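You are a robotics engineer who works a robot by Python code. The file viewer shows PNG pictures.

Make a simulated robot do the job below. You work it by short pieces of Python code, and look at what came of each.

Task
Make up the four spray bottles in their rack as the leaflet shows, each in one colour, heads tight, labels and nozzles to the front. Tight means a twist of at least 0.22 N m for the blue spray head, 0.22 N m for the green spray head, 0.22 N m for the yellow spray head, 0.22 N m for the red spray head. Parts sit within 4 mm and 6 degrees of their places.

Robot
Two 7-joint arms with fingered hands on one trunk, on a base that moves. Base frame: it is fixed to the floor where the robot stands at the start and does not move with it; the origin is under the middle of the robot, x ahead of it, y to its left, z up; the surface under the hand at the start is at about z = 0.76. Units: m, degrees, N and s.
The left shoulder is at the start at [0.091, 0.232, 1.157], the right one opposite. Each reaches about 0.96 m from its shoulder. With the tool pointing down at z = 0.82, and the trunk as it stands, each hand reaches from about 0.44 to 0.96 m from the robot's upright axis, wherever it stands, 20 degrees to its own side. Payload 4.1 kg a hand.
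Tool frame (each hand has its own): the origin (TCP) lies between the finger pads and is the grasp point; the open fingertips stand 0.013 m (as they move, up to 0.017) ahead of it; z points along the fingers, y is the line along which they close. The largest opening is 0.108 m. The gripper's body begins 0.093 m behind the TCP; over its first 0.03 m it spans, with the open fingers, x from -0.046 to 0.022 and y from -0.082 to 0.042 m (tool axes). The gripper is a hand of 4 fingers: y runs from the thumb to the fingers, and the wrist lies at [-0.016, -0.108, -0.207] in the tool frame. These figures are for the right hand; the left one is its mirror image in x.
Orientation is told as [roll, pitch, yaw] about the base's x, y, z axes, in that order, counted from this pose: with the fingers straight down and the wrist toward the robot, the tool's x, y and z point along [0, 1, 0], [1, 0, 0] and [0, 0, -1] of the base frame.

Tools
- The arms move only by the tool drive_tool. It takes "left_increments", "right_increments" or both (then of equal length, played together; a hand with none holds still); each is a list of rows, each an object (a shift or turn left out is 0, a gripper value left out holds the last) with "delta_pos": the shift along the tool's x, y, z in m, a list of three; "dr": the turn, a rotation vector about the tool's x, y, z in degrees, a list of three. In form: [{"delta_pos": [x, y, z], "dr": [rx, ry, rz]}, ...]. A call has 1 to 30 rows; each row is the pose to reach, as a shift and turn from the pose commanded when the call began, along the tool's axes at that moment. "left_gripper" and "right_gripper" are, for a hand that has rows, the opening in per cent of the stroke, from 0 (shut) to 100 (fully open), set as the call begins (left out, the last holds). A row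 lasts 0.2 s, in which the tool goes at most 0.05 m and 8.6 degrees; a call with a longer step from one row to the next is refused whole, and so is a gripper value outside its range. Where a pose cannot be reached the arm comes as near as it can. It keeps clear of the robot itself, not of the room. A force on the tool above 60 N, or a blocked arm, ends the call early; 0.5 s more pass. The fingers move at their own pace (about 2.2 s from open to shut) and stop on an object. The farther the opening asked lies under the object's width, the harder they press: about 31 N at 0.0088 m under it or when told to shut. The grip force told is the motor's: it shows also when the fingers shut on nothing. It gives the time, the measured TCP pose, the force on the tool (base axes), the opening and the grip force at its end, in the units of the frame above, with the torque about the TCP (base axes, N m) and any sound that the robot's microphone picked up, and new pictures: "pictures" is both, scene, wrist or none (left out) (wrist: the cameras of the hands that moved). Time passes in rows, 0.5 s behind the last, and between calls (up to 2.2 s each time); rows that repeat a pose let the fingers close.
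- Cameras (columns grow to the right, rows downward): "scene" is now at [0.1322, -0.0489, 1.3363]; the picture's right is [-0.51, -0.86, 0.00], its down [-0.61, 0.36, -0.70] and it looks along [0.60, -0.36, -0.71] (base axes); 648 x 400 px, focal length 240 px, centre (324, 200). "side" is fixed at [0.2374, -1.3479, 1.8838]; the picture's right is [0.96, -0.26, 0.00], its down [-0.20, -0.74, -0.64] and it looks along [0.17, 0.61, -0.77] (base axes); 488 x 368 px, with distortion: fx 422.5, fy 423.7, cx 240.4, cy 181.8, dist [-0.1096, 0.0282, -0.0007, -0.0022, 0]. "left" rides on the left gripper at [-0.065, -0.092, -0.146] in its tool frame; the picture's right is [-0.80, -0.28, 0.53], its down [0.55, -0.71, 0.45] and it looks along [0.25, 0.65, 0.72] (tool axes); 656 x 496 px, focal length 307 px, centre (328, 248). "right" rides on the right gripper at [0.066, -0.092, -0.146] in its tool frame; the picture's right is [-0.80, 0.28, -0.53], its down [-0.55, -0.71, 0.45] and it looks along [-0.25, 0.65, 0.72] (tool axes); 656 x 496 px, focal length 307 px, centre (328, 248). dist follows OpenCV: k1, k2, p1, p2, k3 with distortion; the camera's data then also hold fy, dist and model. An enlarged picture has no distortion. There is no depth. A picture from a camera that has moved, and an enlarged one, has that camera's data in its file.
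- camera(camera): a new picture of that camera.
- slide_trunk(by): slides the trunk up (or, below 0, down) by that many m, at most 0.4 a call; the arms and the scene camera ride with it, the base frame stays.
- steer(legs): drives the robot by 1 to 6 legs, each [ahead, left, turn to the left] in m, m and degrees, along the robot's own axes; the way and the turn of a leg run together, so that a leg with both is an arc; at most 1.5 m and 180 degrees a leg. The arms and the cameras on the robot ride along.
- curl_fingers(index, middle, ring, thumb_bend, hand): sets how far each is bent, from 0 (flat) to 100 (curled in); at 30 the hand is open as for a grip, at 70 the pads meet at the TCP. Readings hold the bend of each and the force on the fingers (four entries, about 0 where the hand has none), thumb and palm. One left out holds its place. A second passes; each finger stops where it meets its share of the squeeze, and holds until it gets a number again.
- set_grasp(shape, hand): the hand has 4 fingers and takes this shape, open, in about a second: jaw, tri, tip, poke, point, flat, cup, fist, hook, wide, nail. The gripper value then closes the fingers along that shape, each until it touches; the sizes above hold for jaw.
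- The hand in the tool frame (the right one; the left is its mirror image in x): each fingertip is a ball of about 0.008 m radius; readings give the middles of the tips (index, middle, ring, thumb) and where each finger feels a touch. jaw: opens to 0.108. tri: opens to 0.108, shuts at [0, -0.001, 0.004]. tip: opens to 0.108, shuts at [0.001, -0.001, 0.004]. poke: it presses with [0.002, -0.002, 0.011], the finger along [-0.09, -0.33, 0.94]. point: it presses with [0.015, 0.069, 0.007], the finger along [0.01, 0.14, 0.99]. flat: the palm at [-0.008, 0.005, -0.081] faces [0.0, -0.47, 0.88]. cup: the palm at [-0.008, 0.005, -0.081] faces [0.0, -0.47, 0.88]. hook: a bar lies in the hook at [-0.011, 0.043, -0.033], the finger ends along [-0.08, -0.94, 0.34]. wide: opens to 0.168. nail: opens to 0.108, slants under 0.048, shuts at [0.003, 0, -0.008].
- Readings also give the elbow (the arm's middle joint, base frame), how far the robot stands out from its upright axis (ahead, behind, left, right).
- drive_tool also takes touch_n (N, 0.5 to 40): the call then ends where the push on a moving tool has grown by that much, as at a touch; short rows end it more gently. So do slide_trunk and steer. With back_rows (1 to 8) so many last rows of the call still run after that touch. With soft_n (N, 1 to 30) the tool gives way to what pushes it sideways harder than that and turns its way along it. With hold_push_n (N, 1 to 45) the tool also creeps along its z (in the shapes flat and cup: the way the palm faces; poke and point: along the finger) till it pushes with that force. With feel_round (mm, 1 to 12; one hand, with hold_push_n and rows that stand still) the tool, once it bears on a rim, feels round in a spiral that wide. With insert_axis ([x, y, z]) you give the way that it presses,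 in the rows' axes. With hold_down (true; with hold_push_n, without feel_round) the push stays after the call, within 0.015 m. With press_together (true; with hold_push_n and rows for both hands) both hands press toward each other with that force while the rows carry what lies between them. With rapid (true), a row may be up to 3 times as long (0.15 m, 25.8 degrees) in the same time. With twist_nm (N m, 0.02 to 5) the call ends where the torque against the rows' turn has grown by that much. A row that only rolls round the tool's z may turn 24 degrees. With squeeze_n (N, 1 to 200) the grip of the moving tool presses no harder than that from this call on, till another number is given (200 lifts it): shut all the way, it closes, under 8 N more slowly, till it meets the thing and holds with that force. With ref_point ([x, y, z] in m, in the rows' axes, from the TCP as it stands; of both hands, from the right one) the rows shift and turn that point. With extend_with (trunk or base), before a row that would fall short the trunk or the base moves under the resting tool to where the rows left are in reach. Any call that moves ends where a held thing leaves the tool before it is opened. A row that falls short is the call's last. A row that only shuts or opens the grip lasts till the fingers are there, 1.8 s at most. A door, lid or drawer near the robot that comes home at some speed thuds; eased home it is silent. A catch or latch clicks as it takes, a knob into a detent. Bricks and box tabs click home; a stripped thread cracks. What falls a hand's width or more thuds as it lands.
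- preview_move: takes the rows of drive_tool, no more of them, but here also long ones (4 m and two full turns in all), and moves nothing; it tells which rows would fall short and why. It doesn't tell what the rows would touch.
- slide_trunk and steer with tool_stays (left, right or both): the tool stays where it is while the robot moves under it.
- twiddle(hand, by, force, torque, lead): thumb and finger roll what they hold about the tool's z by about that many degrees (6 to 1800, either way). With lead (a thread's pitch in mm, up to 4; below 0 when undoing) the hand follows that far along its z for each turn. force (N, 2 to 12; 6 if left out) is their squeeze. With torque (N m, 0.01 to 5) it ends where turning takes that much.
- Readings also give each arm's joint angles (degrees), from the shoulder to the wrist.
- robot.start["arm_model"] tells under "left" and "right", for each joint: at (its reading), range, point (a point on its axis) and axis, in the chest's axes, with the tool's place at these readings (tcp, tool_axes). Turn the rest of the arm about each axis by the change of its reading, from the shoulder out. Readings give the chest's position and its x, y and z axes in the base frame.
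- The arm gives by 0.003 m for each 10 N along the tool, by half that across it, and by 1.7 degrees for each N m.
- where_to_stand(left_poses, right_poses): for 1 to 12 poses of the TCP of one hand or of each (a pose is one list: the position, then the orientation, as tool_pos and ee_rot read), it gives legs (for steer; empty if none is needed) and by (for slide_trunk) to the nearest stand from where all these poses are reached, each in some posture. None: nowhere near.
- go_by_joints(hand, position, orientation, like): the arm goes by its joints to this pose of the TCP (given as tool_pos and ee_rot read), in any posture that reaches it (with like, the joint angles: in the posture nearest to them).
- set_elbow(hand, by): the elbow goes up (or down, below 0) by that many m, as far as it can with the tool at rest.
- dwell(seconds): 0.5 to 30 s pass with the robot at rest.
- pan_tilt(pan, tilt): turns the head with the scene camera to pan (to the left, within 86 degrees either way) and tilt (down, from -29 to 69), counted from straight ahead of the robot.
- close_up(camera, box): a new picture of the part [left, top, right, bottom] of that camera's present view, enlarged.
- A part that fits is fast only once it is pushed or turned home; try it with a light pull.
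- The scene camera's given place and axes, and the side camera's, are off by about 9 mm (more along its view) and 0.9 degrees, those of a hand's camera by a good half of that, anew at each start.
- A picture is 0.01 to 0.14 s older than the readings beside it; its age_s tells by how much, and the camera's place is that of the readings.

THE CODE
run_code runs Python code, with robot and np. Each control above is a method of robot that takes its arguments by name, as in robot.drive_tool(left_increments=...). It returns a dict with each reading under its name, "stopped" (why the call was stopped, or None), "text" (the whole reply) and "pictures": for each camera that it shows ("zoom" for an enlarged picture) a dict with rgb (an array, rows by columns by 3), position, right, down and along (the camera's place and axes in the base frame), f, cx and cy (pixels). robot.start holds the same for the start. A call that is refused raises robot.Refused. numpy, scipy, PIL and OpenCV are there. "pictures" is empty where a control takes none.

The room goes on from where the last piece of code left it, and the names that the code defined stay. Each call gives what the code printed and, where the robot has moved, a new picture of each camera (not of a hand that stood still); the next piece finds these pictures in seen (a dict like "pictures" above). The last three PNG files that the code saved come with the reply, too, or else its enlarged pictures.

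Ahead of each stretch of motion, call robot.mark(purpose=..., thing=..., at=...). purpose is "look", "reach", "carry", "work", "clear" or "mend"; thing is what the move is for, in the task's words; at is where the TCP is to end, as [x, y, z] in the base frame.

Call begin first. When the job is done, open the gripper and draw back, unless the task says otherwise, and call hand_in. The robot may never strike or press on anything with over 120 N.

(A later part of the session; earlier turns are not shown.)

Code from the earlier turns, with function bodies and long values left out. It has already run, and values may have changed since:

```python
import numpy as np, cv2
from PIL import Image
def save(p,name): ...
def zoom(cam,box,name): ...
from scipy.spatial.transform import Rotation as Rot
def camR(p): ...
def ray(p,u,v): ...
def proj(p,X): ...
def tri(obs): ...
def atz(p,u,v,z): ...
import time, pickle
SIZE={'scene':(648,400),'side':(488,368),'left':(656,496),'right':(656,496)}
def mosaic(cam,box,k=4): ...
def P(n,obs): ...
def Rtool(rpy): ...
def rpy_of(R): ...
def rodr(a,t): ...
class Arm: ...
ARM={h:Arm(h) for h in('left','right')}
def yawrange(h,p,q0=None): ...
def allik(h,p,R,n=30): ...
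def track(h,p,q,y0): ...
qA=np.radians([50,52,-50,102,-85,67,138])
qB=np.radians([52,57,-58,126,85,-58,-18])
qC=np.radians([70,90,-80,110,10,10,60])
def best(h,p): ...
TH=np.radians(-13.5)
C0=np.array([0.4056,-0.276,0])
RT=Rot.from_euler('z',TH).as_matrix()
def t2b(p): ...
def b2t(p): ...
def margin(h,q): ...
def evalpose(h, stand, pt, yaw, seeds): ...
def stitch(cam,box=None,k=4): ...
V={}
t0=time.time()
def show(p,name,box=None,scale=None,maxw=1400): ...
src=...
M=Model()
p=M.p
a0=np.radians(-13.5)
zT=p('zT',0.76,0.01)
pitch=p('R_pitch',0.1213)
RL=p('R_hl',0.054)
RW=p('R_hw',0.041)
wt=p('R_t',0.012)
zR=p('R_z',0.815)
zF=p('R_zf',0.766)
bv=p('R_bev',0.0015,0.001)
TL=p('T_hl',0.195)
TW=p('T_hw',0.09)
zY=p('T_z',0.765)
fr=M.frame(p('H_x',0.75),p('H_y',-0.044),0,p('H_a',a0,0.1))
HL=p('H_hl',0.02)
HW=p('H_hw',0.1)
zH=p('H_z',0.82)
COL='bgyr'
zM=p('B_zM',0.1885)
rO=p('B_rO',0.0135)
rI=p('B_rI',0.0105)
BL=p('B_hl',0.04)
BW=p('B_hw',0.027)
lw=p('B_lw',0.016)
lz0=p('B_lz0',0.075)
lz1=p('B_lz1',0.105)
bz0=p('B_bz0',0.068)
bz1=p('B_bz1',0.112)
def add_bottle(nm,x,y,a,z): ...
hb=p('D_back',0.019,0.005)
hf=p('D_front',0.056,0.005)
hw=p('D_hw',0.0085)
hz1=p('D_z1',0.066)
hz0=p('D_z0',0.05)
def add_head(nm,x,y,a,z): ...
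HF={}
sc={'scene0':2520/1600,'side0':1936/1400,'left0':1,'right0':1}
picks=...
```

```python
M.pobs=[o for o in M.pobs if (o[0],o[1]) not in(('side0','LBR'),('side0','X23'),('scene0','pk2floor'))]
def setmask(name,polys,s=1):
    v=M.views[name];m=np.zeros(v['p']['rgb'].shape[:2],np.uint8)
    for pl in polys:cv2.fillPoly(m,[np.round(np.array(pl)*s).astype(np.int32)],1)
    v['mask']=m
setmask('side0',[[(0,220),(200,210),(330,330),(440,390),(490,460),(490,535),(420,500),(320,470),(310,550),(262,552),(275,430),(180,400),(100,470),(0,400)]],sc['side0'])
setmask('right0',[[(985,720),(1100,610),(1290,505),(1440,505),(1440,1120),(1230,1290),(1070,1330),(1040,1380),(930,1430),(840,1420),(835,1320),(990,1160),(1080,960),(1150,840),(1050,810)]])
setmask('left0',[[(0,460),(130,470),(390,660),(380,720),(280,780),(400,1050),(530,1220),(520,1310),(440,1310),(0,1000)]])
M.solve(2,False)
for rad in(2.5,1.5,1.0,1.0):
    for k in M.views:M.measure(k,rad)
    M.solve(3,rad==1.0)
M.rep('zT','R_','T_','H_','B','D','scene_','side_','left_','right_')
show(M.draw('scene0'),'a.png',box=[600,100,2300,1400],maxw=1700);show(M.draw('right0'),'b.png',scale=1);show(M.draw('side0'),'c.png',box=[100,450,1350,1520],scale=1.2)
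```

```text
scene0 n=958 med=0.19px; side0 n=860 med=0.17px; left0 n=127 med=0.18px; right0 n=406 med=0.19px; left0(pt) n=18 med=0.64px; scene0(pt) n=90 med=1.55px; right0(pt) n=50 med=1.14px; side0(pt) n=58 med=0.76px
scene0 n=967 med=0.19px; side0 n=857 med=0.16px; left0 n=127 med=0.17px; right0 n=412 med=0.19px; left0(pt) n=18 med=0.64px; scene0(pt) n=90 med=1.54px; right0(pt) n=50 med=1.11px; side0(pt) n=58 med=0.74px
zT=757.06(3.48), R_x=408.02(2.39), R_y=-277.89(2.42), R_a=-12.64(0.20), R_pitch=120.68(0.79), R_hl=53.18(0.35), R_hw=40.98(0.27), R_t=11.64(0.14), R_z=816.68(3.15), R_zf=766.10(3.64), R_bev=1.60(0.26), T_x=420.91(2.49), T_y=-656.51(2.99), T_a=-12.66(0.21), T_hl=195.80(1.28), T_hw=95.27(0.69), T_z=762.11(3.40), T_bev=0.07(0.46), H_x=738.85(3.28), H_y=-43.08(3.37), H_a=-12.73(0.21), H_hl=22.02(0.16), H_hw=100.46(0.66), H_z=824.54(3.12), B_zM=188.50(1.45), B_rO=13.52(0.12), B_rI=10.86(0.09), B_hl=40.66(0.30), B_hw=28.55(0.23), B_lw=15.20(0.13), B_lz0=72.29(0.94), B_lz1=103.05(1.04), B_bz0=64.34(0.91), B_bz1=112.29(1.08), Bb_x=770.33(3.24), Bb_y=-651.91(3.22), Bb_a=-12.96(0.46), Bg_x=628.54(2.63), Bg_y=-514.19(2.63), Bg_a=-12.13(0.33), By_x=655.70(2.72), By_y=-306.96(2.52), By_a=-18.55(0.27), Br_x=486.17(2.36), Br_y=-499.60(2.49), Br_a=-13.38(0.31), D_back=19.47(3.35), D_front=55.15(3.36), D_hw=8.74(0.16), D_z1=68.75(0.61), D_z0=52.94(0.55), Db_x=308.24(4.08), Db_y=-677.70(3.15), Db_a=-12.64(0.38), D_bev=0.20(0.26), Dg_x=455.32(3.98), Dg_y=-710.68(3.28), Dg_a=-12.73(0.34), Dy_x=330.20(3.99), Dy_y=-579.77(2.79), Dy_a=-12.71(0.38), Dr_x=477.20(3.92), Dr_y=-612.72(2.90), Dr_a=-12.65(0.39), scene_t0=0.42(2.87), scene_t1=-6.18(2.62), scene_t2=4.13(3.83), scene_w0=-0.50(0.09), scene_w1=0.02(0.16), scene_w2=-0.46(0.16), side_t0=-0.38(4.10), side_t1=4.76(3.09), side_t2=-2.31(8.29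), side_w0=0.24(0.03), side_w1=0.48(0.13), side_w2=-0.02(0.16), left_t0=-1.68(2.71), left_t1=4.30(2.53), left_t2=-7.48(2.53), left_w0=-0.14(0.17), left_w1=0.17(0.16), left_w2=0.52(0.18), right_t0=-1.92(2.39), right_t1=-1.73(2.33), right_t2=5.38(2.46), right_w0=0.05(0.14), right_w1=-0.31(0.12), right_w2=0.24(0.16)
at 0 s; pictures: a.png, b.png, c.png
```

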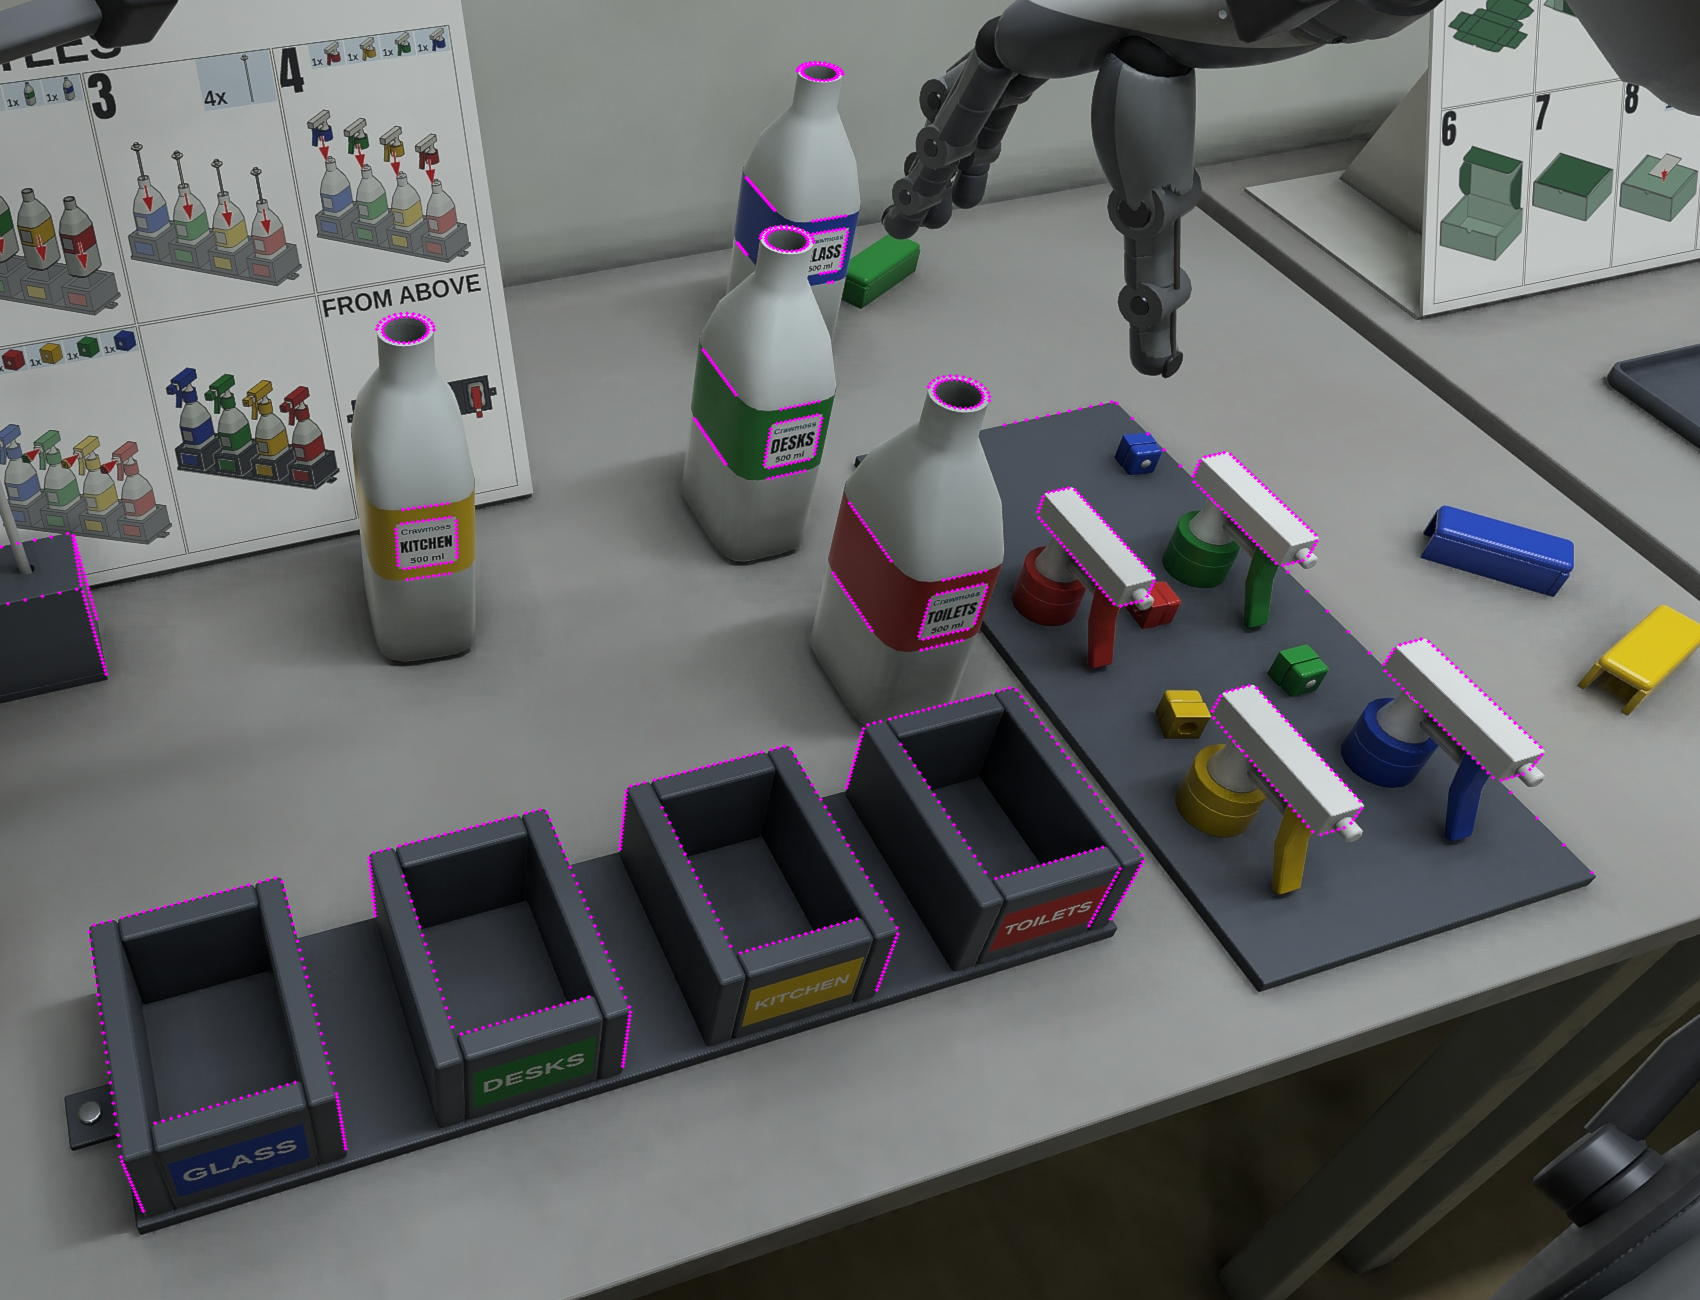

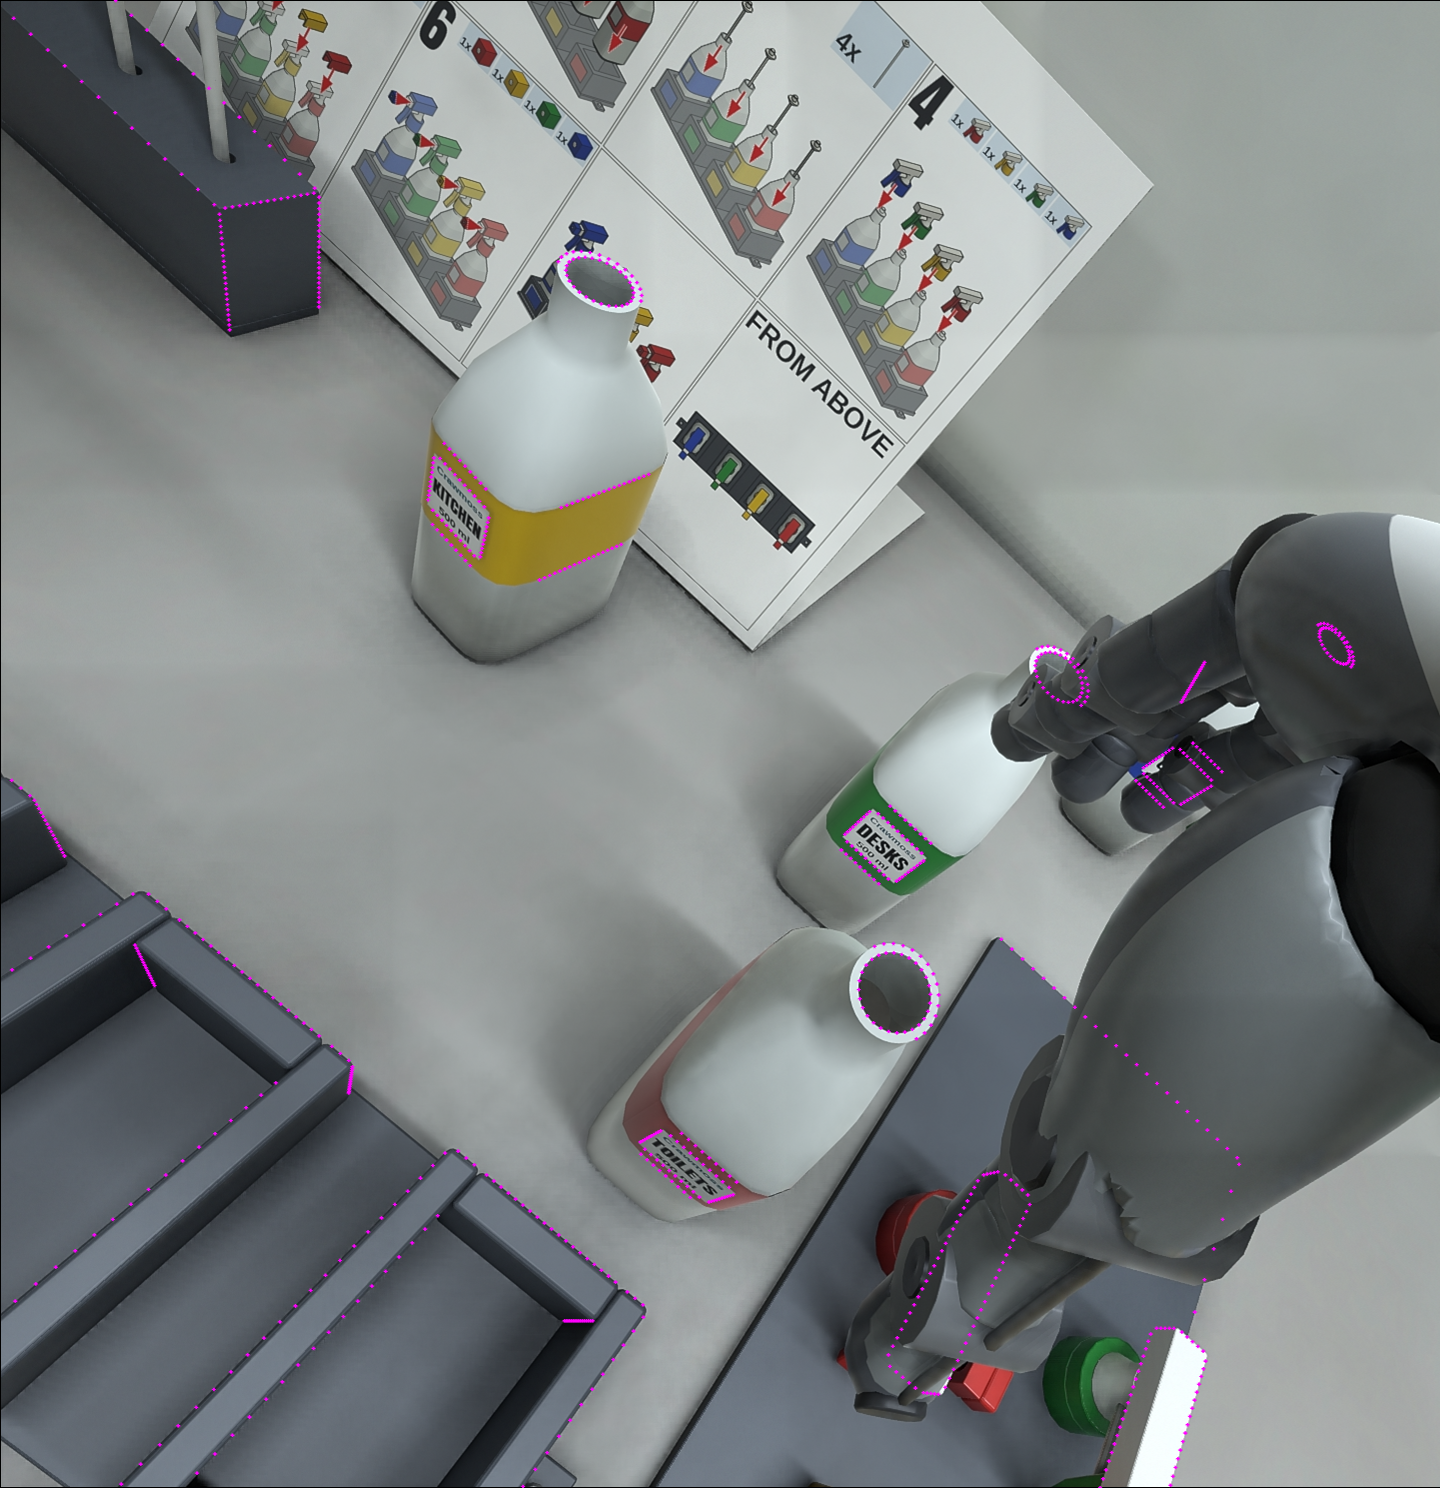

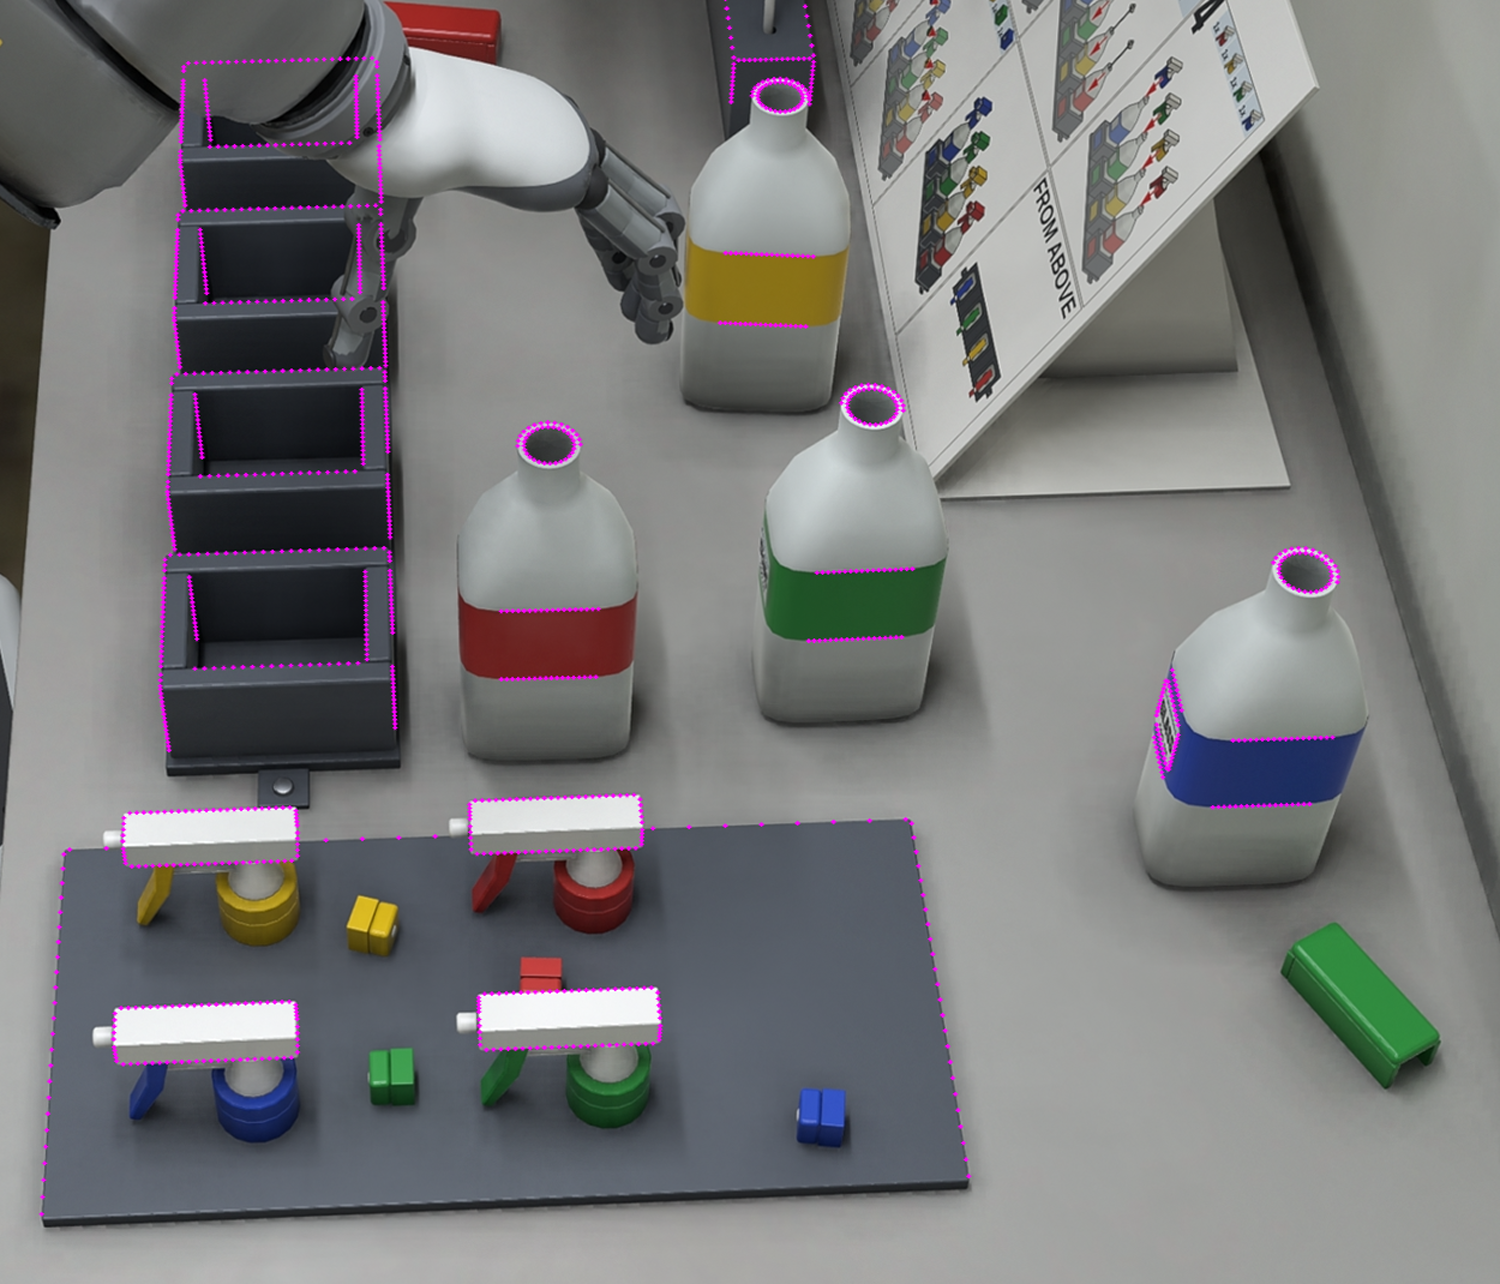

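```python
def upd_frame():
    global TH,C0,RT,THd
    TH=M['R_a'];THd=np.degrees(TH);C0=np.array([M['R_x'],M['R_y'],0]);RT=Rot.from_euler('z',TH).as_matrix()
upd_frame()
ST=dict(robot.start)
def cur(h): return np.array(ST[h+'_tool_pos'],float),Rtool(ST[h+'_ee_rot'])
def rows_from(p0,R0_,poses):
    out=[];prev=np.zeros(3)
    for p_,R_ in poses:
        rv=Rot.from_matrix(R0_.T@R_).as_rotvec();n=np.linalg.norm(rv)
        if n>1e-6:
            c=[rv/n*(n+2*np.pi*k) for k in(-2,-1,0,1,2)];rv=min(c,key=lambda x:np.linalg.norm(x-prev))
        prev=rv
        out.append(dict(delta_pos=[float(x) for x in R0_.T@(np.array(p_)-p0)],dr=[float(x) for x in np.degrees(rv)]))
    return out
def emu(stand,pt,yaw):
    Rs=Rot.from_euler('z',stand[2],degrees=True).as_matrix()
    return Rs.T@(np.array(pt)-np.array([stand[0],stand[1],stand[3]]))+np.array(ST['chest position']),Rtool([0,0,yaw-stand[2]])
stand=[-0.48,-0.03,0,1.33]
p0,Rc=cur('right')
for i,y in enumerate((0.06,-0.06,-0.181)):
  for ys in([45,90,120,150,180,210,240,270,300],[45,90,60,30,0,-30,-60,-90,-110]):
    poses=[emu(stand,[0,y,1.0],yw) for yw in ys]
    r=robot.preview_move(right_increments=rows_from(p0,Rc,poses));print(y,ys,r['text'])
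print(r.keys())
```

```text
0.06 [45, 90, 120, 150, 180, 210, 240, 270, 300] right hand would fall short: row 1, 2, 3, 4, 5, 6, 7, 8, 9 (row 1: joint 1, 2 at its end (1 is at the shoulder); short by 0.264 m and 19.0 degrees; another posture of the arm reaches the last pose; with extend_with the robot looks for a place from which the rows are in reach)
right fingertips at the last pose, as now bent (base frame): [[0.521, 0.04, 0.801], [0.505, 0.03, 0.801], [0.49, 0.021, 0.805], [0.446, 0.138, 0.802]]
0.06 [45, 90, 60, 30, 0, -30, -60, -90, -110] right hand would fall short: row 1, 2, 3, 4, 5, 6, 7, 8, 9 (row 1: joint 1, 2 at its end (1 is at the shoulder); short by 0.264 m and 19.0 degrees; another posture of the arm reaches the last pose; with extend_with the robot looks for a place from which the rows are in reach)
right fingertips at the last pose, as now bent (base frame): [[0.47, 0.028, 0.8], [0.452, 0.034, 0.8], [0.435, 0.04, 0.804], [0.497, 0.148, 0.802]]
-0.06 [45, 90, 120, 150, 180, 210, 240, 270, 300] right hand would fall short: row 1, 2, 3, 4, 5, 6, 7, 8, 9 (row 1: joint 1, 2 at its end (1 is at the shoulder); short by 0.162 m and 14.0 degrees; another posture of the arm reaches the last pose; with extend_with the robot looks for a place from which the rows are in reach)
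right fingertips at the last pose, as now bent (base frame): [[0.521, -0.08, 0.801], [0.505, -0.09, 0.801], [0.49, -0.099, 0.805], [0.446, 0.018, 0.802]]
-0.06 [45, 90, 60, 30, 0, -30, -60, -90, -110] right hand would fall short: row 1, 2, 3, 4, 5, 6, 7, 8, 9 (row 1: joint 1, 2 at its end (1 is at the shoulder); short by 0.162 m and 14.0 degrees; another posture of the arm reaches the last pose; with extend_with the robot looks for a place from which the rows are in reach)
right fingertips at the last pose, as now bent (base frame): [[0.47, -0.092, 0.801], [0.452, -0.086, 0.801], [0.435, -0.08, 0.805], [0.497, 0.028, 0.803]]
-0.181 [45, 90, 120, 150, 180, 210, 240, 270, 300] right hand would fall short: row 1, 2, 3, 4, 5, 6, 7, 8, 9 (row 1: joint 1, 2 at its end (1 is at the shoulder); short by 0.073 m and 8.0 degrees; another posture of the arm reaches the last pose; with extend_with the robot looks for a place from which the rows are in reach)
right fingertips at the last pose, as now bent (base frame): [[0.521, -0.201, 0.801], [0.505, -0.211, 0.801], [0.489, -0.22, 0.805], [0.446, -0.103, 0.803]]
-0.181 [45, 90, 60, 30, 0, -30, -60, -90, -110] right hand would fall short: row 1, 2, 3, 4, 5, 6, 7, 8, 9 (row 1: joint 1, 2 at its end (1 is at the shoulder); short by 0.073 m and 8.0 degrees; the last pose is in reach with the trunk moved by -0.1 m; with extend_with the robot looks for a place from which the rows are in reach)
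right fingertips at the last pose, as now bent (base frame): [[0.47, -0.213, 0.801], [0.452, -0.207, 0.801], [0.435, -0.201, 0.805], [0.497, -0.093, 0.803]]
dict_keys(['stopped', 'text', 'right hand would fall short', 'right fingertips at the last pose, as now bent (base frame)', 'pictures'])
at 0 s; pictures: scene, side
```

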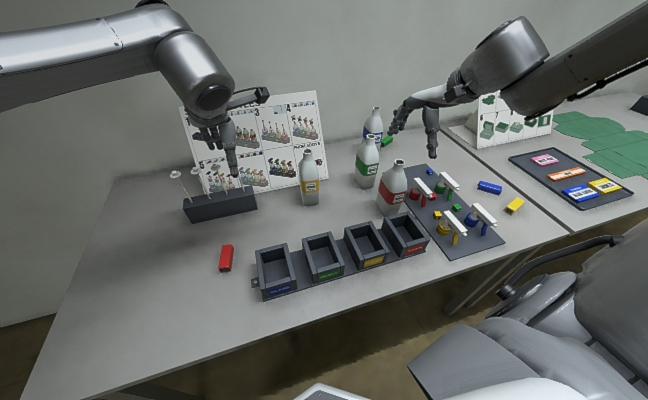

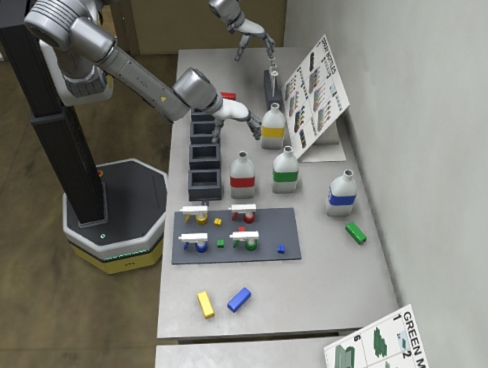

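```python
def relpose(stand,pt,yaw):
    Rs=Rot.from_euler('z',stand[2],degrees=True).as_matrix()
    return Rs.T@(np.array(pt)-np.array([stand[0],stand[1],stand[3]])),Rtool([0,0,yaw-stand[2]])
stand=[-0.5,-0.03,0,1.33]
a=ARM['right']
for y in(0.181,-0.181):
  for nm,q0 in(('A',qA),('B',qB),('C',qC)):
    q,e=a.ik(*relpose(stand,[0,y,1.0],90),q0,it=100,mid=0.1)
    print(y,nm)
    res={}
    for sg in(-1,1):
        qq=q.copy()
        for k in range(0,22):
            yw=90+sg*10*k
            q2,e=a.ik(*relpose(stand,[0,y,1.0],yw),qq,it=40,mid=0.15)
            if e>2e-3 or abs(q2-qq).max()>0.7:break
            qq=q2
            if k%4==0 or k==18:res[yw]=(np.degrees(qq).round(0),a.fk(qq,True)[2][3].round(2))
    for k in sorted(res):print('   ',k,*res[k])
```

```text
0.181 A
    90 [  64.   12.  -62.   76. -104.   60.  156.] [ 0.43 -0.22 -0.15]
    130 [ 71.   5. -67.  55. -76.  73. 103.] [ 0.44 -0.16 -0.12]
    170 [ 82.  -8. -81.  27. -61.  95.  58.] [ 0.42 -0.06 -0.07]
0.181 B
    -70 [  96.  -12.  -94.   70.   88. -105.  170.] [ 0.4  -0.01 -0.01]
    -30 [  77.   -5.  -84.   89.   47. -111.  136.] [ 0.42 -0.09 -0.1 ]
    10 [ 64.   3. -79. 100.  25. -97.  93.] [ 0.41 -0.16 -0.17]
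    50 [ 60.  11. -74. 105.  32. -73.  53.] [ 0.42 -0.22 -0.18]
    90 [ 65.  14. -70.  99.  64. -58.   3.] [ 0.44 -0.23 -0.14]
    130 [ 73.   8. -68.  80.  99. -69. -53.] [ 0.45 -0.18 -0.1 ]
    170 [ 82.  -5. -68.  54. 111. -94. -97.] [ 0.43 -0.08 -0.07]
    210 [  90.  -22.  -73.   28.  103. -112. -142.] [ 0.37  0.02 -0.05]
0.181 C
    -70 [ 100.  -13.  -98.   70.   93. -101.  170.] [ 0.4  -0.01  0.01]
    -30 [  87.   -3.  -92.   91.   59. -102.  143.] [ 0.44 -0.08 -0.04]
    10 [ 82.   7. -94. 103.  39. -85. 112.] [ 0.46 -0.15 -0.06]
    50 [  91.   16. -105.  106.   37.  -48.   87.] [ 0.47 -0.19  0.01]
    90 [ 106.   13. -126.   93.   28.    3.   78.] [ 0.46 -0.15  0.1 ]
    130 [ 102.    6. -125.   67.    0.   45.   73.] [ 0.45 -0.12  0.05]
    170 [  91.   -7. -111.   32.  -28.   87.   53.] [ 0.43 -0.06 -0.03]
-0.181 A
    50 [  21.   37.  -14.  115. -124.   83.  168.] [ 0.23 -0.45 -0.28]
    90 [ 43.  58. -51. 100. -82.  62. 128.] [ 0.31 -0.52 -0.13]
    130 [ 55.  52. -64.  88. -69.  80.  89.] [ 0.36 -0.47 -0.1 ]
    170 [ 70.  46. -83.  81. -64.  92.  55.] [ 0.42 -0.42 -0.05]
    210 [  84.   39. -101.   82.  -68.   95.   24.] [ 0.45 -0.35  0.01]
    250 [  94.   35. -110.   92.  -81.   92.    0.] [ 0.46 -0.31  0.06]
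    270 [  97.   35. -112.   99.  -90.   89.  -10.] [ 0.46 -0.3   0.08]
    290 [  99.   35. -113.  106. -100.   85.  -19.] [ 0.46 -0.3   0.1 ]
-0.181 B
    -30 [  53.   47.  -78.  136.   28. -112.  123.] [ 0.37 -0.45 -0.14]
    10 [ 33.  50. -58. 138.  20. -88.  70.] [ 0.28 -0.49 -0.2 ]
    50 [ 36.  61. -56. 134.  46. -59.  29.] [ 0.27 -0.54 -0.14]
    90 [ 47.  62. -57. 124.  88. -56. -27.] [ 0.31 -0.53 -0.09]
    130 [ 56.  54. -59. 110. 110. -77. -70.] [ 0.36 -0.48 -0.09]
    170 [  68.   47.  -71.  103.  115.  -93. -102.] [ 0.41 -0.43 -0.05]
    210 [  81.   41.  -88.  105.  113.  -98. -132.] [ 0.45 -0.37  0.  ]
    250 [  91.   38. -103.  116.   99.  -95. -157.] [ 0.46 -0.33  0.05]
    270 [  95.   37. -110.  122.   89.  -91. -168.] [ 0.46 -0.32  0.08]
-0.181 C
    -30 [  65.   50.  -91.  137.   34. -104.  133.] [ 0.39 -0.45 -0.07]
    10 [  74.   62. -108.  138.   17.  -67.  106.] [ 0.36 -0.5   0.  ]
    50 [  98.   62. -138.  124.  -12.  -19.  108.] [ 0.37 -0.47  0.12]
    90 [  91.   63. -126.  108.  -25.   21.   89.] [ 0.37 -0.48  0.09]
    130 [  79.   56. -103.   91.  -43.   59.   75.] [ 0.4  -0.46  0.02]
    170 [ 79.  46. -98.  82. -55.  84.  50.] [ 0.43 -0.41 -0.  ]
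    210 [  86.   39. -104.   83.  -66.   93.   23.] [ 0.45 -0.35  0.03]
    250 [  94.   35. -111.   92.  -80.   91.   -0.] [ 0.46 -0.31  0.07]
    270 [  97.   34. -112.   99.  -90.   88.  -10.] [ 0.46 -0.3   0.08]
    290 [  99.   35. -113.  106. -100.   85.  -19.] [ 0.46 -0.3   0.1 ]
at 0 s; pictures: none, as the robot has not moved
```

```python
for c in COL: print(c,b2t(M.X('B'+c)),np.degrees(M['B'+c+'_a'])-THd, b2t([M['D'+c+'_x'],M['D'+c+'_y'],0]))
print('robot',b2t([0,0,0]),'holder',b2t([M['H_x'],M['H_y'],0]),'leaflet',[b2t(M.X(n)) for n in('LTL','LTR','LBR')])
qB0=np.radians([50,30,-65,105,35,-75,55])
def sol(h,stand,pt,yaw,q0=qB0):
    q,e=ARM[h].ik(*relpose(stand,pt,yaw),q0,it=100,mid=0.15);return np.degrees(q).round(0) if e<1e-3 else None
def rngB(stand,pt):
    a=ARM['right'];q,e=a.ik(*relpose(stand,pt,50),qB0,it=100,mid=0.15);o=[]
    if e>1e-3:return None
    for sg in(-1,1):
        qq=q.copy();yw=50
        while abs(yw)<400:
            q2,e=a.ik(*relpose(stand,pt,yw+sg*10),qq,it=40,mid=0.15)
            if e>2e-3 or abs(q2-qq).max()>0.7:break
            qq=q2;yw+=sg*10
        o.append(yw)
    return o
for stand in([-0.46,-0.02,0,1.28],[-0.46,-0.02,0,1.34],[-0.48,0.0,0,1.28],[-0.48,0.0,0,1.34],[-0.52,0.0,0,1.3],[-0.48,0.05,0,1.3]):
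    print(stand)
    print('  blue bottle',[sol('right',stand,[0.435,-0.286,0.935],yw) for yw in(0,20)])
    print('  bottle in pockets',[rngB(stand,[0,y,1.02]) for y in(0.181,0.06,-0.06,-0.181)])
    print('  heads on tray',[rngB(stand,[x,y,0.823]) for x,y in((-0.01,-0.41),(0.14,-0.41),(-0.01,-0.31),(0.14,-0.31))])
```

```text
b [ 0.4354 -0.2857  0.9456] -0.3220271034826947 [-0.0099 -0.412   0.    ]
g [ 0.2669 -0.1823  0.9456] 0.5154541688264622 [ 0.1409 -0.4119  0.    ]
y [0.248  0.0258 0.9456] -5.906838204221051 [-0.0099 -0.3116  0.    ]
r [ 0.1248 -0.1992  0.9456] -0.7411942569186234 [ 0.1408 -0.3116  0.    ]
robot [-0.4589  0.1819  0.    ] holder [0.2714 0.3015 0.    ] leaflet [array([0.4718, 0.3547, 1.0211]), array([ 0.4726, -0.0668,  1.0208]), array([ 0.3215, -0.0663,  0.7598])]
[-0.46, -0.02, 0, 1.28]
  blue bottle [array([ 68.,  26., -57.,  35.,  55., -47.,  26.]), None]
  bottle in pockets [[-90, 270], [-40, 280], [-50, 280], None]
  heads on tray [[-240, 270], [-130, 200], [-120, 290], [-190, 220]]
[-0.46, -0.02, 0, 1.34]
  blue bottle [None, None]
  bottle in pockets [[-60, 270], [-50, 280], [-50, 290], [10, 310]]
  heads on tray [[-230, 400], [-180, 190], [-140, 340], [-180, 210]]
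[-0.48, 0.0, 0, 1.28]
  blue bottle [None, None]
  bottle in pockets [[-100, 270], [-50, 280], [-50, 280], [50, 270]]
  heads on tray [[-230, 260], [-140, 190], [-130, 290], [-180, 210]]
[-0.48, 0.0, 0, 1.34]
  blue bottle [None, None]
  bottle in pockets [[-60, 270], [-50, 280], [-50, 280], [-60, 300]]
  heads on tray [[-220, 400], [-160, 110], [-220, 290], [-170, 200]]
[-0.52, 0.0, 0, 1.3]
  blue bottle [None, None]
  bottle in pockets [[-100, 250], [-60, 270], [-60, 270], [-70, 260]]
  heads on tray [[-220, 230], [-140, 100], [-210, 280], [-150, 130]]
[-0.48, 0.05, 0, 1.3]
  blue bottle [None, None]
  bottle in pockets [[-50, 270], [-50, 280], [-50, 280], [40, 270]]
  heads on tray [[50, 250], [-160, 110], [-230, 280], [-180, 200]]
at 0 s; pictures: none, as the robot has not moved
```

```python
LOG=[]
def upd(r):
    ST.update({k:v for k,v in r.items() if k!='pictures'});LOG.append({k:v for k,v in r.items() if k!='pictures'});return r
def brief(r,h=None):
    s='t=%.1f stopped=%s'%(r['t'],r['stopped'])
    for hh in([h] if h else['left','right']):
        s+='\n %s T=%s rpy\'=%s F=%s Tq=%s w=%s g=%s q=%s'%(hh,b2t(r[hh+'_tool_pos']),rpy_of(RT.T@Rtool(r[hh+'_ee_rot'])).round(1),r[hh+'_wrist_force'],r[hh+'_torque'],r[hh+'_width'],r[hh+'_gripper_force'],np.round(r[hh+'_joint angles']))
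    known=set(robot.start.keys())
    for k,v in r.items():
        if k not in known:s+='\n %s: %s'%(k,v)
    print(s)
def leg_to(xt,yt,ht):
    x,y,h=ST['robot x, y, heading'];tgt=t2b([xt,yt,0]);th=np.radians(ht+THd-h)
    d=Rot.from_euler('z',-h,degrees=True).apply(tgt-np.array([x,y,0]))[:2]
    if abs(th)>1e-4:
        s,c=np.sin(th)/th,(1-np.cos(th))/th;d=np.linalg.solve(np.array([[s,-c],[c,s]]),d)
    return [float(d[0]),float(d[1]),float(np.degrees(th))]
robot.mark(purpose='reach',thing='blue bottle',at=[float(x) for x in M.X('Bb')-[0,0,0.012]])
r=upd(robot.slide_trunk(by=0.13));brief(r)
lg=leg_to(-0.43,-0.04,0);print(lg)
r=upd(robot.steer(legs=[lg]));print(r['text'])
r=upd(robot.pan_tilt(pan=-8,tilt=54));print(r['head pan, tilt'],r['robot x, y, heading'],r['chest position'],b2t(r['chest position']))
```

```text
t=2.1 stopped=None
 left T=[0.1897 0.2223 1.1406] rpy'=[ 0.1  0.1 12.5] F=[0.2, -0.7, -0.6] Tq=[0.03, 0.01, -0.01] w=0.1074 g=0.0 q=[ 101.   27.  -75.   81. -113.   83. -103.]
 right T=[ 0.1018 -0.1943  1.1567] rpy'=[ 0.1  0.3 12.6] F=[-0.8, -0.2, 0.0] Tq=[-0.01, -0.02, 0.0] w=0.1078 g=0.1 q=[  3. 147. -42. 128.  25.   6. 105.]
[0.005504509544083722, -0.22816305775579265, -12.542041988762545]
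t: 4.5
left_tool_pos: [0.5807, -0.476, 1.1406]
left_ee_rot: [0.2, 0.0, -13.0]
left_wrist_force: [-0.2, 0.2, -0.2]
left_torque: [0.01, -0.03, 0.03]
left_width: 0.1074
left_gripper_force: 0.0
left_shape: jaw
left_bend: [30.0, 30.0, 30.0, 30.0]
left_finger forces: [0.0, 0.0, 0.0, 0.0, 0.0, 0.1]
left_fingertips: [[-0.009, 0.0605, 0.0045], [0.0102, 0.0621, 0.0043], [0.0275, 0.0613, 0.0002], [0.0082, -0.0615, 0.0019]]
left_joint angles: [100.8, 26.8, -74.5, 81.1, -113.1, 82.6, -103.1]
left_elbow: [0.4867, -0.1002, 1.3737]
right_tool_pos: [0.3225, -0.8128, 1.1556]
right_ee_rot: [0.2, 0.2, -13.0]
right_wrist_force: [0.2, 0.6, 0.3]
right_torque: [0.03, 0.0, 0.0]
right_width: 0.1078
right_gripper_force: 0.2
right_shape: jaw
right_bend: [30.0, 30.0, 30.0, 30.0]
right_finger forces: [0.1, 0.1, 0.0, 0.0, 0.0, 0.1]
right_fingertips: [[0.0091, 0.0613, 0.004], [-0.0107, 0.0623, 0.0035], [-0.0278, 0.0619, -0.0002], [-0.0063, -0.0616, 0.0022]]
right_joint angles: [2.7, 147.0, -42.0, 128.4, 24.7, 5.6, 104.7]
right_elbow: [-0.0454, -0.7017, 1.5729]
trunk travel left (down, up): [-0.768, 0.172]
robot x, y, heading: [-0.0223, -0.2296, -12.9]
stands out: [0.724, 0.289, 0.315, 0.574]
chest position: [-0.0181, -0.2338, 1.2609]
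chest axes: [[0.9744, -0.2247, -0.0034], [0.2247, 0.9744, 0.0035], [0.0026, -0.0041, 1.0]]
head pan, tilt: [-30.9, 45.0]
[-7.9, 53.9] [-0.0223, -0.2295, -12.9] [-0.0162, -0.2315, 1.2607] [-0.4241 -0.0476  1.2607]
at 6 s; pictures: scene, right, left, side
```

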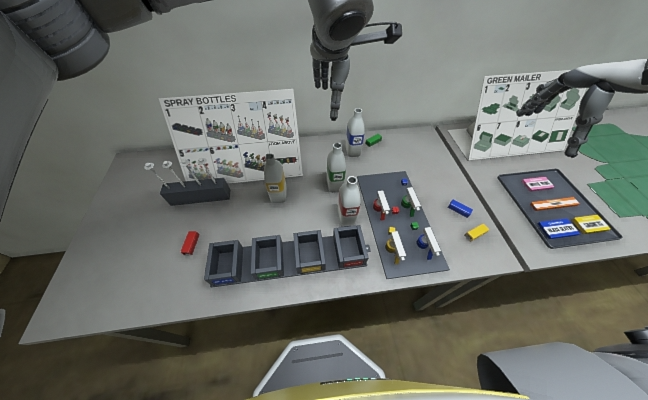

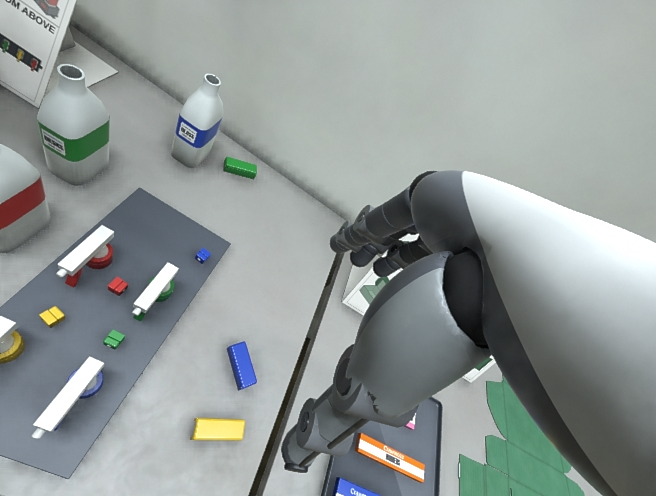

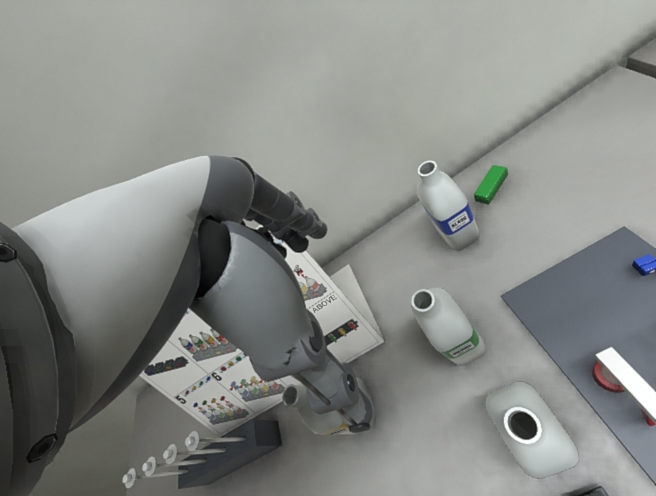

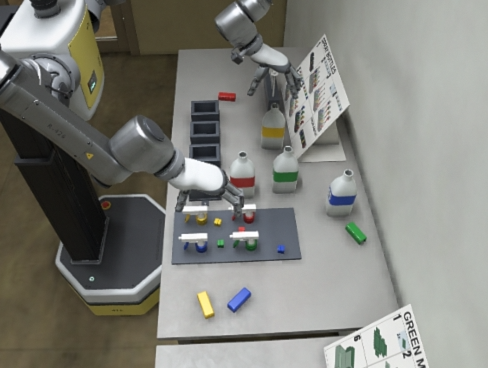

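```python
HM={'right':[(328,240),(366,200),(430,166),(656,220),(656,496),(590,496),(495,360),(470,378),(412,430),(358,445),(346,462),(310,478),(280,474),(277,440),(330,386),(358,320),(383,282),(348,272)],
    'left':[(0,225),(215,152),(245,155),(332,218),(329,243),(295,262),(335,350),(378,405),(376,438),(345,438),(190,330),(60,440),(0,496)]}
def handmask(name):
    v=M.views[name];p=v['p'];pl=(np.array(HM[p['cam']],float)-[328,248])/306.8*p['f']+[p['cx'],p['cy']];setmask(name,[pl])
def addv(name,cam,box,k,station,off=(),only=None):
    V[name]=stitch(cam,box,k);M.addview(name,V[name],station,off,only)
    if cam in HM:handmask(name)
addv('scene1','scene',[130,90,520,300],6,1)
addv('left1','left',[100,140,656,496],3,1)
addv('right1','right',[0,40,300,496],4,1)
show(M.draw('scene1'),'a.png',maxw=1700);show(M.draw('left1'),'b.png');show(M.draw('right1'),'c.png')
```

```text
at 6 s; pictures: a.png, b.png, c.png
```

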